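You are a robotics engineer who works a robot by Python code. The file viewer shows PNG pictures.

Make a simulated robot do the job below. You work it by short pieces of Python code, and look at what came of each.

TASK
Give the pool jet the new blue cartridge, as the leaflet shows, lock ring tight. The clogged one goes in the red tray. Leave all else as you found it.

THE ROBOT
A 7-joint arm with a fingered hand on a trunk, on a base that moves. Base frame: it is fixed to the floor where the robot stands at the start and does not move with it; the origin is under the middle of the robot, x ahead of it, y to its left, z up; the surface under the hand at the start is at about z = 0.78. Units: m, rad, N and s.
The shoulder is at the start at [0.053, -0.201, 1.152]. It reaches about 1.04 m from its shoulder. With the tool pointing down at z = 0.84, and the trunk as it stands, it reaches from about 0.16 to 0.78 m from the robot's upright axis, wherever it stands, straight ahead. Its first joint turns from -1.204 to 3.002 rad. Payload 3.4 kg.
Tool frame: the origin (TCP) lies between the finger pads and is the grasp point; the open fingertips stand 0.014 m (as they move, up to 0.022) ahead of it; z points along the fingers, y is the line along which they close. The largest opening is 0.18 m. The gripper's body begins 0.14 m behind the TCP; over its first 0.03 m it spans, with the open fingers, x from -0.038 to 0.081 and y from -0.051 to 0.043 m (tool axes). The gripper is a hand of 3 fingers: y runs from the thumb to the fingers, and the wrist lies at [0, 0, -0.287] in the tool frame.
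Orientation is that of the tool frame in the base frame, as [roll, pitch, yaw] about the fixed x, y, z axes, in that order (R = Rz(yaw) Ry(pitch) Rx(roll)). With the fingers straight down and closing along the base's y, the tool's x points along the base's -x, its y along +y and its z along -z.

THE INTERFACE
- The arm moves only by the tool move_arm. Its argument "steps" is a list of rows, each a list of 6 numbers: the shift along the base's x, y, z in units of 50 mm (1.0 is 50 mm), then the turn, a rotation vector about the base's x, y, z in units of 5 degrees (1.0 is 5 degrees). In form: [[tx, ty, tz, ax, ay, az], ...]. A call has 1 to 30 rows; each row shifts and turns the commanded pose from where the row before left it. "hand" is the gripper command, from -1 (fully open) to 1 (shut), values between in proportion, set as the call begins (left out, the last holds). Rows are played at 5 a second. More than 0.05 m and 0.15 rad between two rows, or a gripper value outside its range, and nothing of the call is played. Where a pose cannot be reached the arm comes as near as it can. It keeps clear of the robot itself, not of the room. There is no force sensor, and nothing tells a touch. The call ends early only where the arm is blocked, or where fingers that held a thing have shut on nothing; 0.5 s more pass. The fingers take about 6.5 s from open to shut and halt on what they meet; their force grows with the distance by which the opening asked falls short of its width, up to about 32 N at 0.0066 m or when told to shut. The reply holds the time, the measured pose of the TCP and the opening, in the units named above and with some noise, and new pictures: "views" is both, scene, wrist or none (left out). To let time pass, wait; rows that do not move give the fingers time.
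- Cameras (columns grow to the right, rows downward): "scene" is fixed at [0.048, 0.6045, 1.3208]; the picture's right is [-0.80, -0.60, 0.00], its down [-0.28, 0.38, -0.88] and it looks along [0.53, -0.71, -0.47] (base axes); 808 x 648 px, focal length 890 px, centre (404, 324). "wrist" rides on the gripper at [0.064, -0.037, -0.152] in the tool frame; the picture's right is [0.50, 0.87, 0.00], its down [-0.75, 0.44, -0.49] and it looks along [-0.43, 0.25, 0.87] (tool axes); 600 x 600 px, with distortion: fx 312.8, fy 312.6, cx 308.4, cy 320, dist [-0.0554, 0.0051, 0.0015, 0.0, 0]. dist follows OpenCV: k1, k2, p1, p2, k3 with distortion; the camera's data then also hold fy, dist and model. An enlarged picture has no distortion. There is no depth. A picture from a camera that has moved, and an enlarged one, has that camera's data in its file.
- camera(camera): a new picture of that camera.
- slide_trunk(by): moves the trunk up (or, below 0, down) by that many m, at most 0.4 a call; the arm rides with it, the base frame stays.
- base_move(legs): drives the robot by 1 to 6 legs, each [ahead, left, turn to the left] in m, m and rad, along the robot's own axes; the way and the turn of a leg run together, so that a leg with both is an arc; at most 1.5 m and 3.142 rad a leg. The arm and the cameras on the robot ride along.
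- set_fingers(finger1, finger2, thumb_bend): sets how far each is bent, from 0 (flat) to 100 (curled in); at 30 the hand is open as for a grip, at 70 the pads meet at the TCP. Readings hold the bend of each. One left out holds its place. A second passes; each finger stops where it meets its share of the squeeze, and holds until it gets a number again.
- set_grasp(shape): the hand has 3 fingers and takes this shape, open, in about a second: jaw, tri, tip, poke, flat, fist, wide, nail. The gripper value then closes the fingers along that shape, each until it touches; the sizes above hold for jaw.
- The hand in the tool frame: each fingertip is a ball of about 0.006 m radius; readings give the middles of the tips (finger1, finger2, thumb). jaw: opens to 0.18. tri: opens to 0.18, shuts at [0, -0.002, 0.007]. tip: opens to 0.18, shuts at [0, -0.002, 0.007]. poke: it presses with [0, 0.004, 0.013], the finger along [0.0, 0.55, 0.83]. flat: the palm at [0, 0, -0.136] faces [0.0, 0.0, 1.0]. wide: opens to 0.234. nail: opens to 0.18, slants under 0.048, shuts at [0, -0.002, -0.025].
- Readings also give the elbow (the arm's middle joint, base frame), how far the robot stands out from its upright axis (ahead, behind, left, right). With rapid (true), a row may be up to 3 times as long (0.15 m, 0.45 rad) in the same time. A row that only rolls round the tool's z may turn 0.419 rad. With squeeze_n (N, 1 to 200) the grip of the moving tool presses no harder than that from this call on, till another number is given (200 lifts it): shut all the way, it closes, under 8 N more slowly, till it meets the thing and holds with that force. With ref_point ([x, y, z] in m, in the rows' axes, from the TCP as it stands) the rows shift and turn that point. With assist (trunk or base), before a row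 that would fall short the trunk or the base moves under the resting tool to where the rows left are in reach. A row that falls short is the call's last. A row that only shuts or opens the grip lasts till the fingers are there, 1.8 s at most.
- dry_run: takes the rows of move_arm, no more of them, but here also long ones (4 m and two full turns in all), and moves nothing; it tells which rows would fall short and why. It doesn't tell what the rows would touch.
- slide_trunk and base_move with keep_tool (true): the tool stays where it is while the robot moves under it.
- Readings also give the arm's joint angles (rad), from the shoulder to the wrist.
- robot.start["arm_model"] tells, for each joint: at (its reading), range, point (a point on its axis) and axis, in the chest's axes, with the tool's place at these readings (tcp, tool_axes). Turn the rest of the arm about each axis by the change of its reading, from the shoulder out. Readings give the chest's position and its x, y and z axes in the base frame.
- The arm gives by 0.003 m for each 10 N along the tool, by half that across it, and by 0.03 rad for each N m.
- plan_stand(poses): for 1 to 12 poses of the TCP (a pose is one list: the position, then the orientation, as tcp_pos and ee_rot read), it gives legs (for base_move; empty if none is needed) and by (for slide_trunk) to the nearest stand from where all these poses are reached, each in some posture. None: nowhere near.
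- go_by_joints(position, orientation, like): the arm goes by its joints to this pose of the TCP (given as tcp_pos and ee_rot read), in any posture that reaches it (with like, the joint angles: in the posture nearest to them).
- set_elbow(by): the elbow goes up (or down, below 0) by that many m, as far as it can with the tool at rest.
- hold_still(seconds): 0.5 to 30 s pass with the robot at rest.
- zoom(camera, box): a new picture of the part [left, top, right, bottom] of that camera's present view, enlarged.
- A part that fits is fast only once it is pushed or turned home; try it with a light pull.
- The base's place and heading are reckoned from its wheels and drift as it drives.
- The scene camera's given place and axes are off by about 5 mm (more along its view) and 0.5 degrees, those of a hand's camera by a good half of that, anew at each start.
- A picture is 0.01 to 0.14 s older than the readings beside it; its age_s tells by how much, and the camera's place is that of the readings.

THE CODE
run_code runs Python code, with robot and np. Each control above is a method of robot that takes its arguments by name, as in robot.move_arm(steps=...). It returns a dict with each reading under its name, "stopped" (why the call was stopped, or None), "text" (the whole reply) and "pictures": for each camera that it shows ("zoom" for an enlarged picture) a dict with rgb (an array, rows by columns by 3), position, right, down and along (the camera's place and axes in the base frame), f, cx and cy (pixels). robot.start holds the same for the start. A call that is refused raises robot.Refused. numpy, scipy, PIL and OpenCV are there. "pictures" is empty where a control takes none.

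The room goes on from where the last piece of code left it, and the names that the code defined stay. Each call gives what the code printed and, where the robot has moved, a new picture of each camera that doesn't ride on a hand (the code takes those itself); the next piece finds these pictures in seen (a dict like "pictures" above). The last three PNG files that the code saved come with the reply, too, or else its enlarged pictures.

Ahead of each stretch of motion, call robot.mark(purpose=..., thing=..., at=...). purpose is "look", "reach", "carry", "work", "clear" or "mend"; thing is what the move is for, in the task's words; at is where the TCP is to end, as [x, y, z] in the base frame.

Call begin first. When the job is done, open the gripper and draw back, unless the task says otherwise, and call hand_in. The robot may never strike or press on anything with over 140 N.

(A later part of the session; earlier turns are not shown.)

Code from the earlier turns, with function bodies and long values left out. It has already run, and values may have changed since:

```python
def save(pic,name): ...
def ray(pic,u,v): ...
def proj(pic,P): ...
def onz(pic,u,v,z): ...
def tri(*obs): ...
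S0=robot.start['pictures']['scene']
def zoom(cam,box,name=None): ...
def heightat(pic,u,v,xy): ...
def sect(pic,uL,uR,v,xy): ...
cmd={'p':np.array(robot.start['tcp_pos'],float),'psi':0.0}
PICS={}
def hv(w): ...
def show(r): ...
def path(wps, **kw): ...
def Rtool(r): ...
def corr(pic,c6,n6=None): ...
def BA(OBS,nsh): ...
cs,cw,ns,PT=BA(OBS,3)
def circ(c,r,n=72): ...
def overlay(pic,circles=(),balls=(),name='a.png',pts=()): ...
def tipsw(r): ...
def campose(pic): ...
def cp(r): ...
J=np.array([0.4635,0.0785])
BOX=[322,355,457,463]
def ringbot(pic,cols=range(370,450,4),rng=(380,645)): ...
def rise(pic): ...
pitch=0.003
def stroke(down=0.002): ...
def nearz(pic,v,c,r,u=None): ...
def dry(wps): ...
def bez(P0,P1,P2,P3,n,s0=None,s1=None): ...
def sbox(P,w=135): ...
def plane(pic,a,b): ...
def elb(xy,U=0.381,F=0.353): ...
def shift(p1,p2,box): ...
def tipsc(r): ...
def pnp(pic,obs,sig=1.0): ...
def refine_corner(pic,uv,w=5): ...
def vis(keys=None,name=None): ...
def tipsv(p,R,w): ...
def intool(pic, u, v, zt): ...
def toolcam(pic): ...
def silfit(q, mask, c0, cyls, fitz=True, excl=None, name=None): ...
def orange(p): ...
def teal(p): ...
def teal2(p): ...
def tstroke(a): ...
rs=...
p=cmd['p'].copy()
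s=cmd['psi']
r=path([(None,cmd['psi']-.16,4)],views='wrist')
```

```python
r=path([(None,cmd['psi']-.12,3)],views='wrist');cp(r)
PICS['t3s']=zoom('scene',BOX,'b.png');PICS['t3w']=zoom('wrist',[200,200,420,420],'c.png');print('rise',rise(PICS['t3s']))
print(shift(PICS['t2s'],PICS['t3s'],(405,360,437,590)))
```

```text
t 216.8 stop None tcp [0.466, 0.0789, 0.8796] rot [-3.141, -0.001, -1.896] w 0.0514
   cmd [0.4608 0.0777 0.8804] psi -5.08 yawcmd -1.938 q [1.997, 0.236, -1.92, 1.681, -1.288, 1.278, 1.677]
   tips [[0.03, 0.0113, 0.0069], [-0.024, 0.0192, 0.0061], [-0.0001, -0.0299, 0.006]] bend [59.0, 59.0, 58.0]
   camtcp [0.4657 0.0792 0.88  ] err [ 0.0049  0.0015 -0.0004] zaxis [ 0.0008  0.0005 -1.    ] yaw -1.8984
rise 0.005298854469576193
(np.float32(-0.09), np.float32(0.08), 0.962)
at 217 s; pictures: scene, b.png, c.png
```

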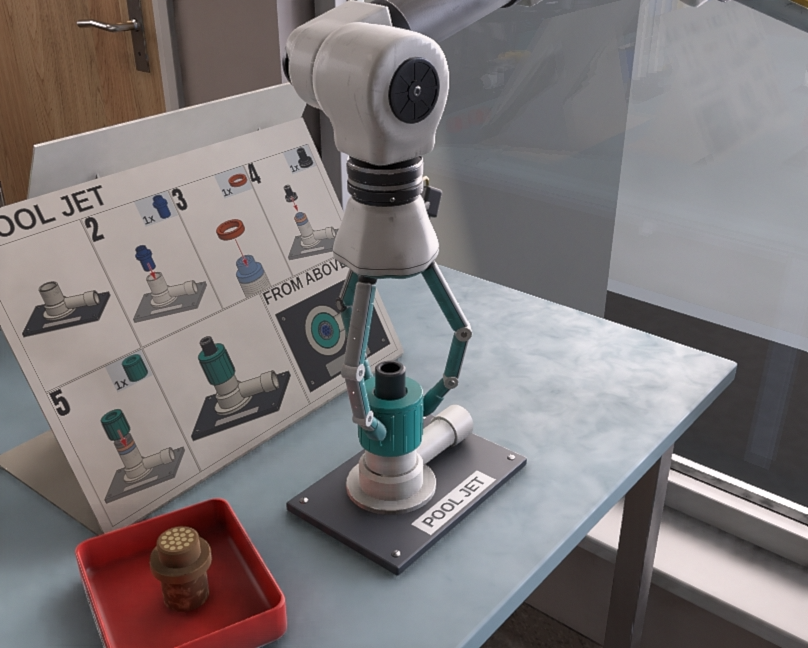

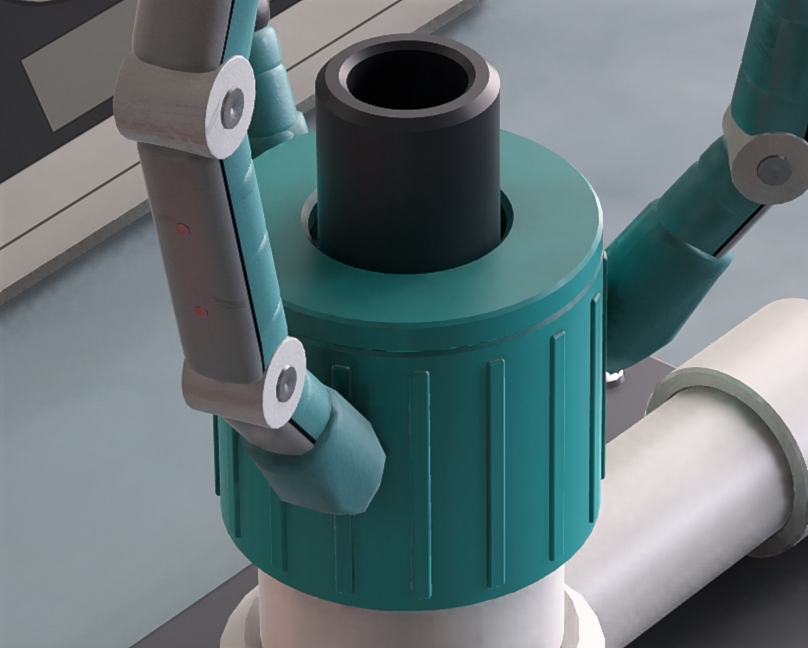

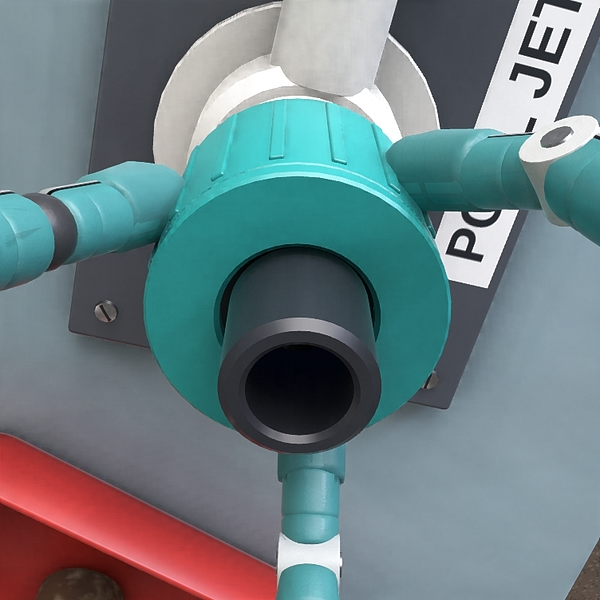

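```python
robot.mark(purpose='clear',thing='lock ring',at=[0.39,0.10,1.02])
r=path([(None,None,1)],hand=hv(0.08))
a=np.r_[cmd['p'][:2],0.95];b=np.array([0.39,0.10,1.02])
r=path([(a,None,6)]+bez(a,a+[0,0,.035],b+[.02,-.005,-.015],b,9),hand=-1.0,views='wrist');cp(r)
PICS['fs']=zoom('scene',BOX,'a.png');print('rise',rise(PICS['fs']),shift(PICS['t3s'],PICS['fs'],(405,360,437,590)))
u,v=proj(corr(r['pictures']['wrist'],cw),np.r_[J,.9])[0]
zoom('wrist',[u-50,v-50,u+50,v+50],'b.png');save(r['pictures']['wrist'],'c.png')
SF=robot.camera(camera='scene')['pictures']['scene']
print('leaflet',shift(S0,SF,(60,340,290,500)),'tray',shift(S0,SF,(225,500,290,640)),'plate',shift(S0,SF,(290,490,480,575)))
```

```text
t 218.3 stop None tcp [0.4628, 0.0773, 0.8801] rot [3.138, -0.003, -1.94] w 0.0797
   cmd [0.4608 0.0777 0.8804] psi -5.08 yawcmd -1.938 q [1.998, 0.236, -1.923, 1.682, -1.278, 1.279, 1.717]
   tips [[0.0403, 0.0228, 0.0074], [-0.0389, 0.0238, 0.0075], [0.0004, -0.0459, 0.0068]] bend [52.0, 52.0, 52.0]
t 221.8 stop None tcp [0.3912, 0.0997, 1.0196] rot [3.139, -0.003, -1.94] w 0.18
   cmd [0.39 0.1  1.02] psi -5.08 yawcmd -1.938 q [2.217, 0.216, -1.758, 1.759, -1.063, 1.429, 1.826]
   tips [[0.0832, 0.0487, 0.0071], [-0.083, 0.0478, 0.0086], [-0.0005, -0.0955, 0.0065]] bend [30.0, 30.0, 30.0]
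   camtcp [0.3905 0.1014 1.0207] err [0.0005 0.0014 0.0007] zaxis [-0.0064  0.0013 -1.    ] yaw -1.9408
rise -0.004422056206606517 (np.float32(0.2), np.float32(-0.16), 0.922)
leaflet (np.float32(-0.0), np.float32(-0.0), 0.999) tray (np.float32(0.05), np.float32(-0.04), 0.988) plate (np.float32(-0.01), np.float32(-0.0), 0.999)
at 222 s; pictures: scene, a.png, b.png, c.png
```

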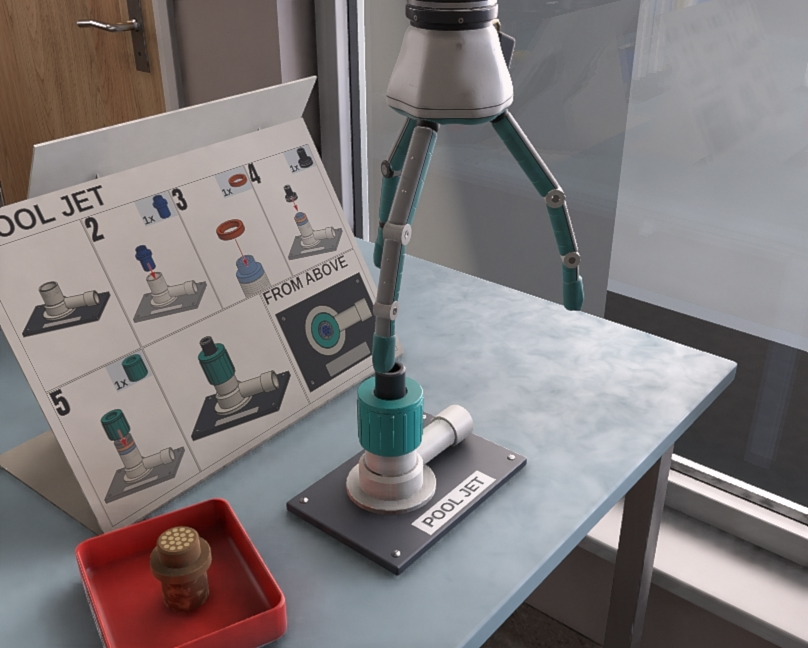

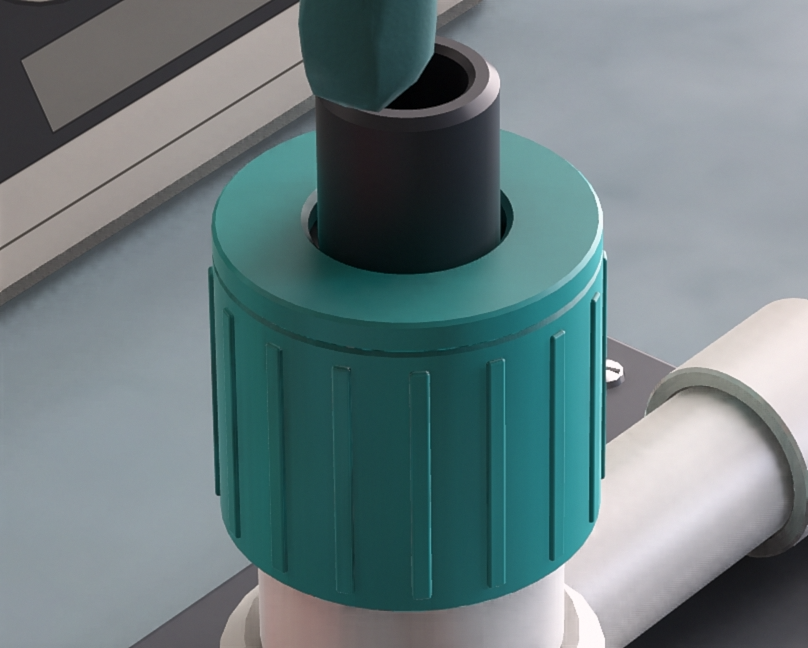

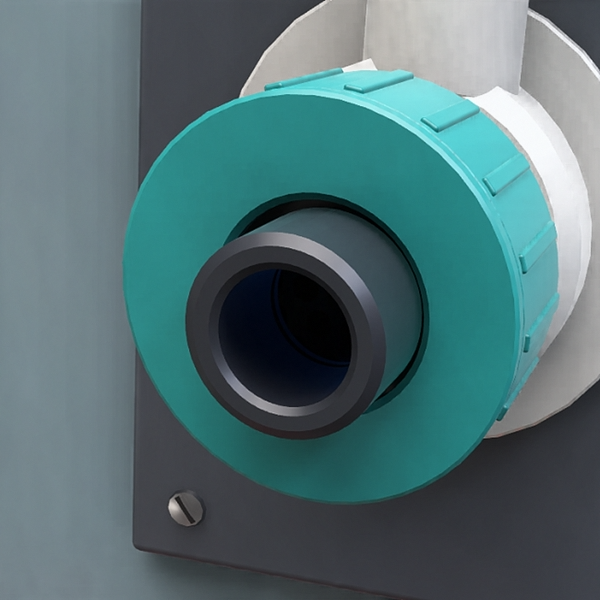

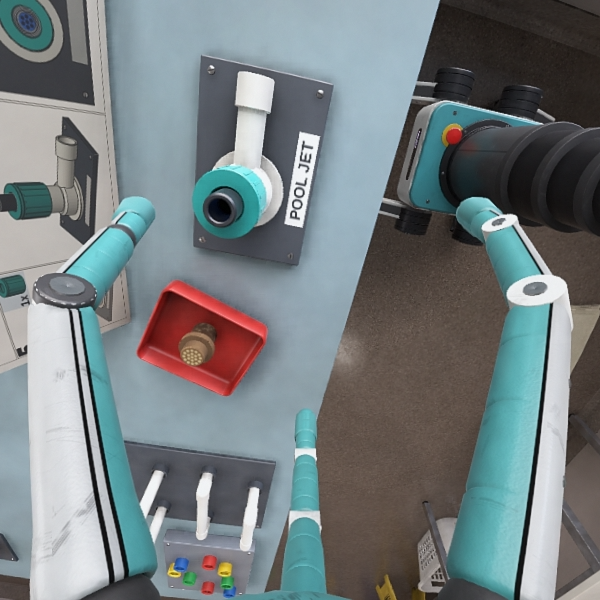

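Request:
hand_in()

```text
Handed in.
```

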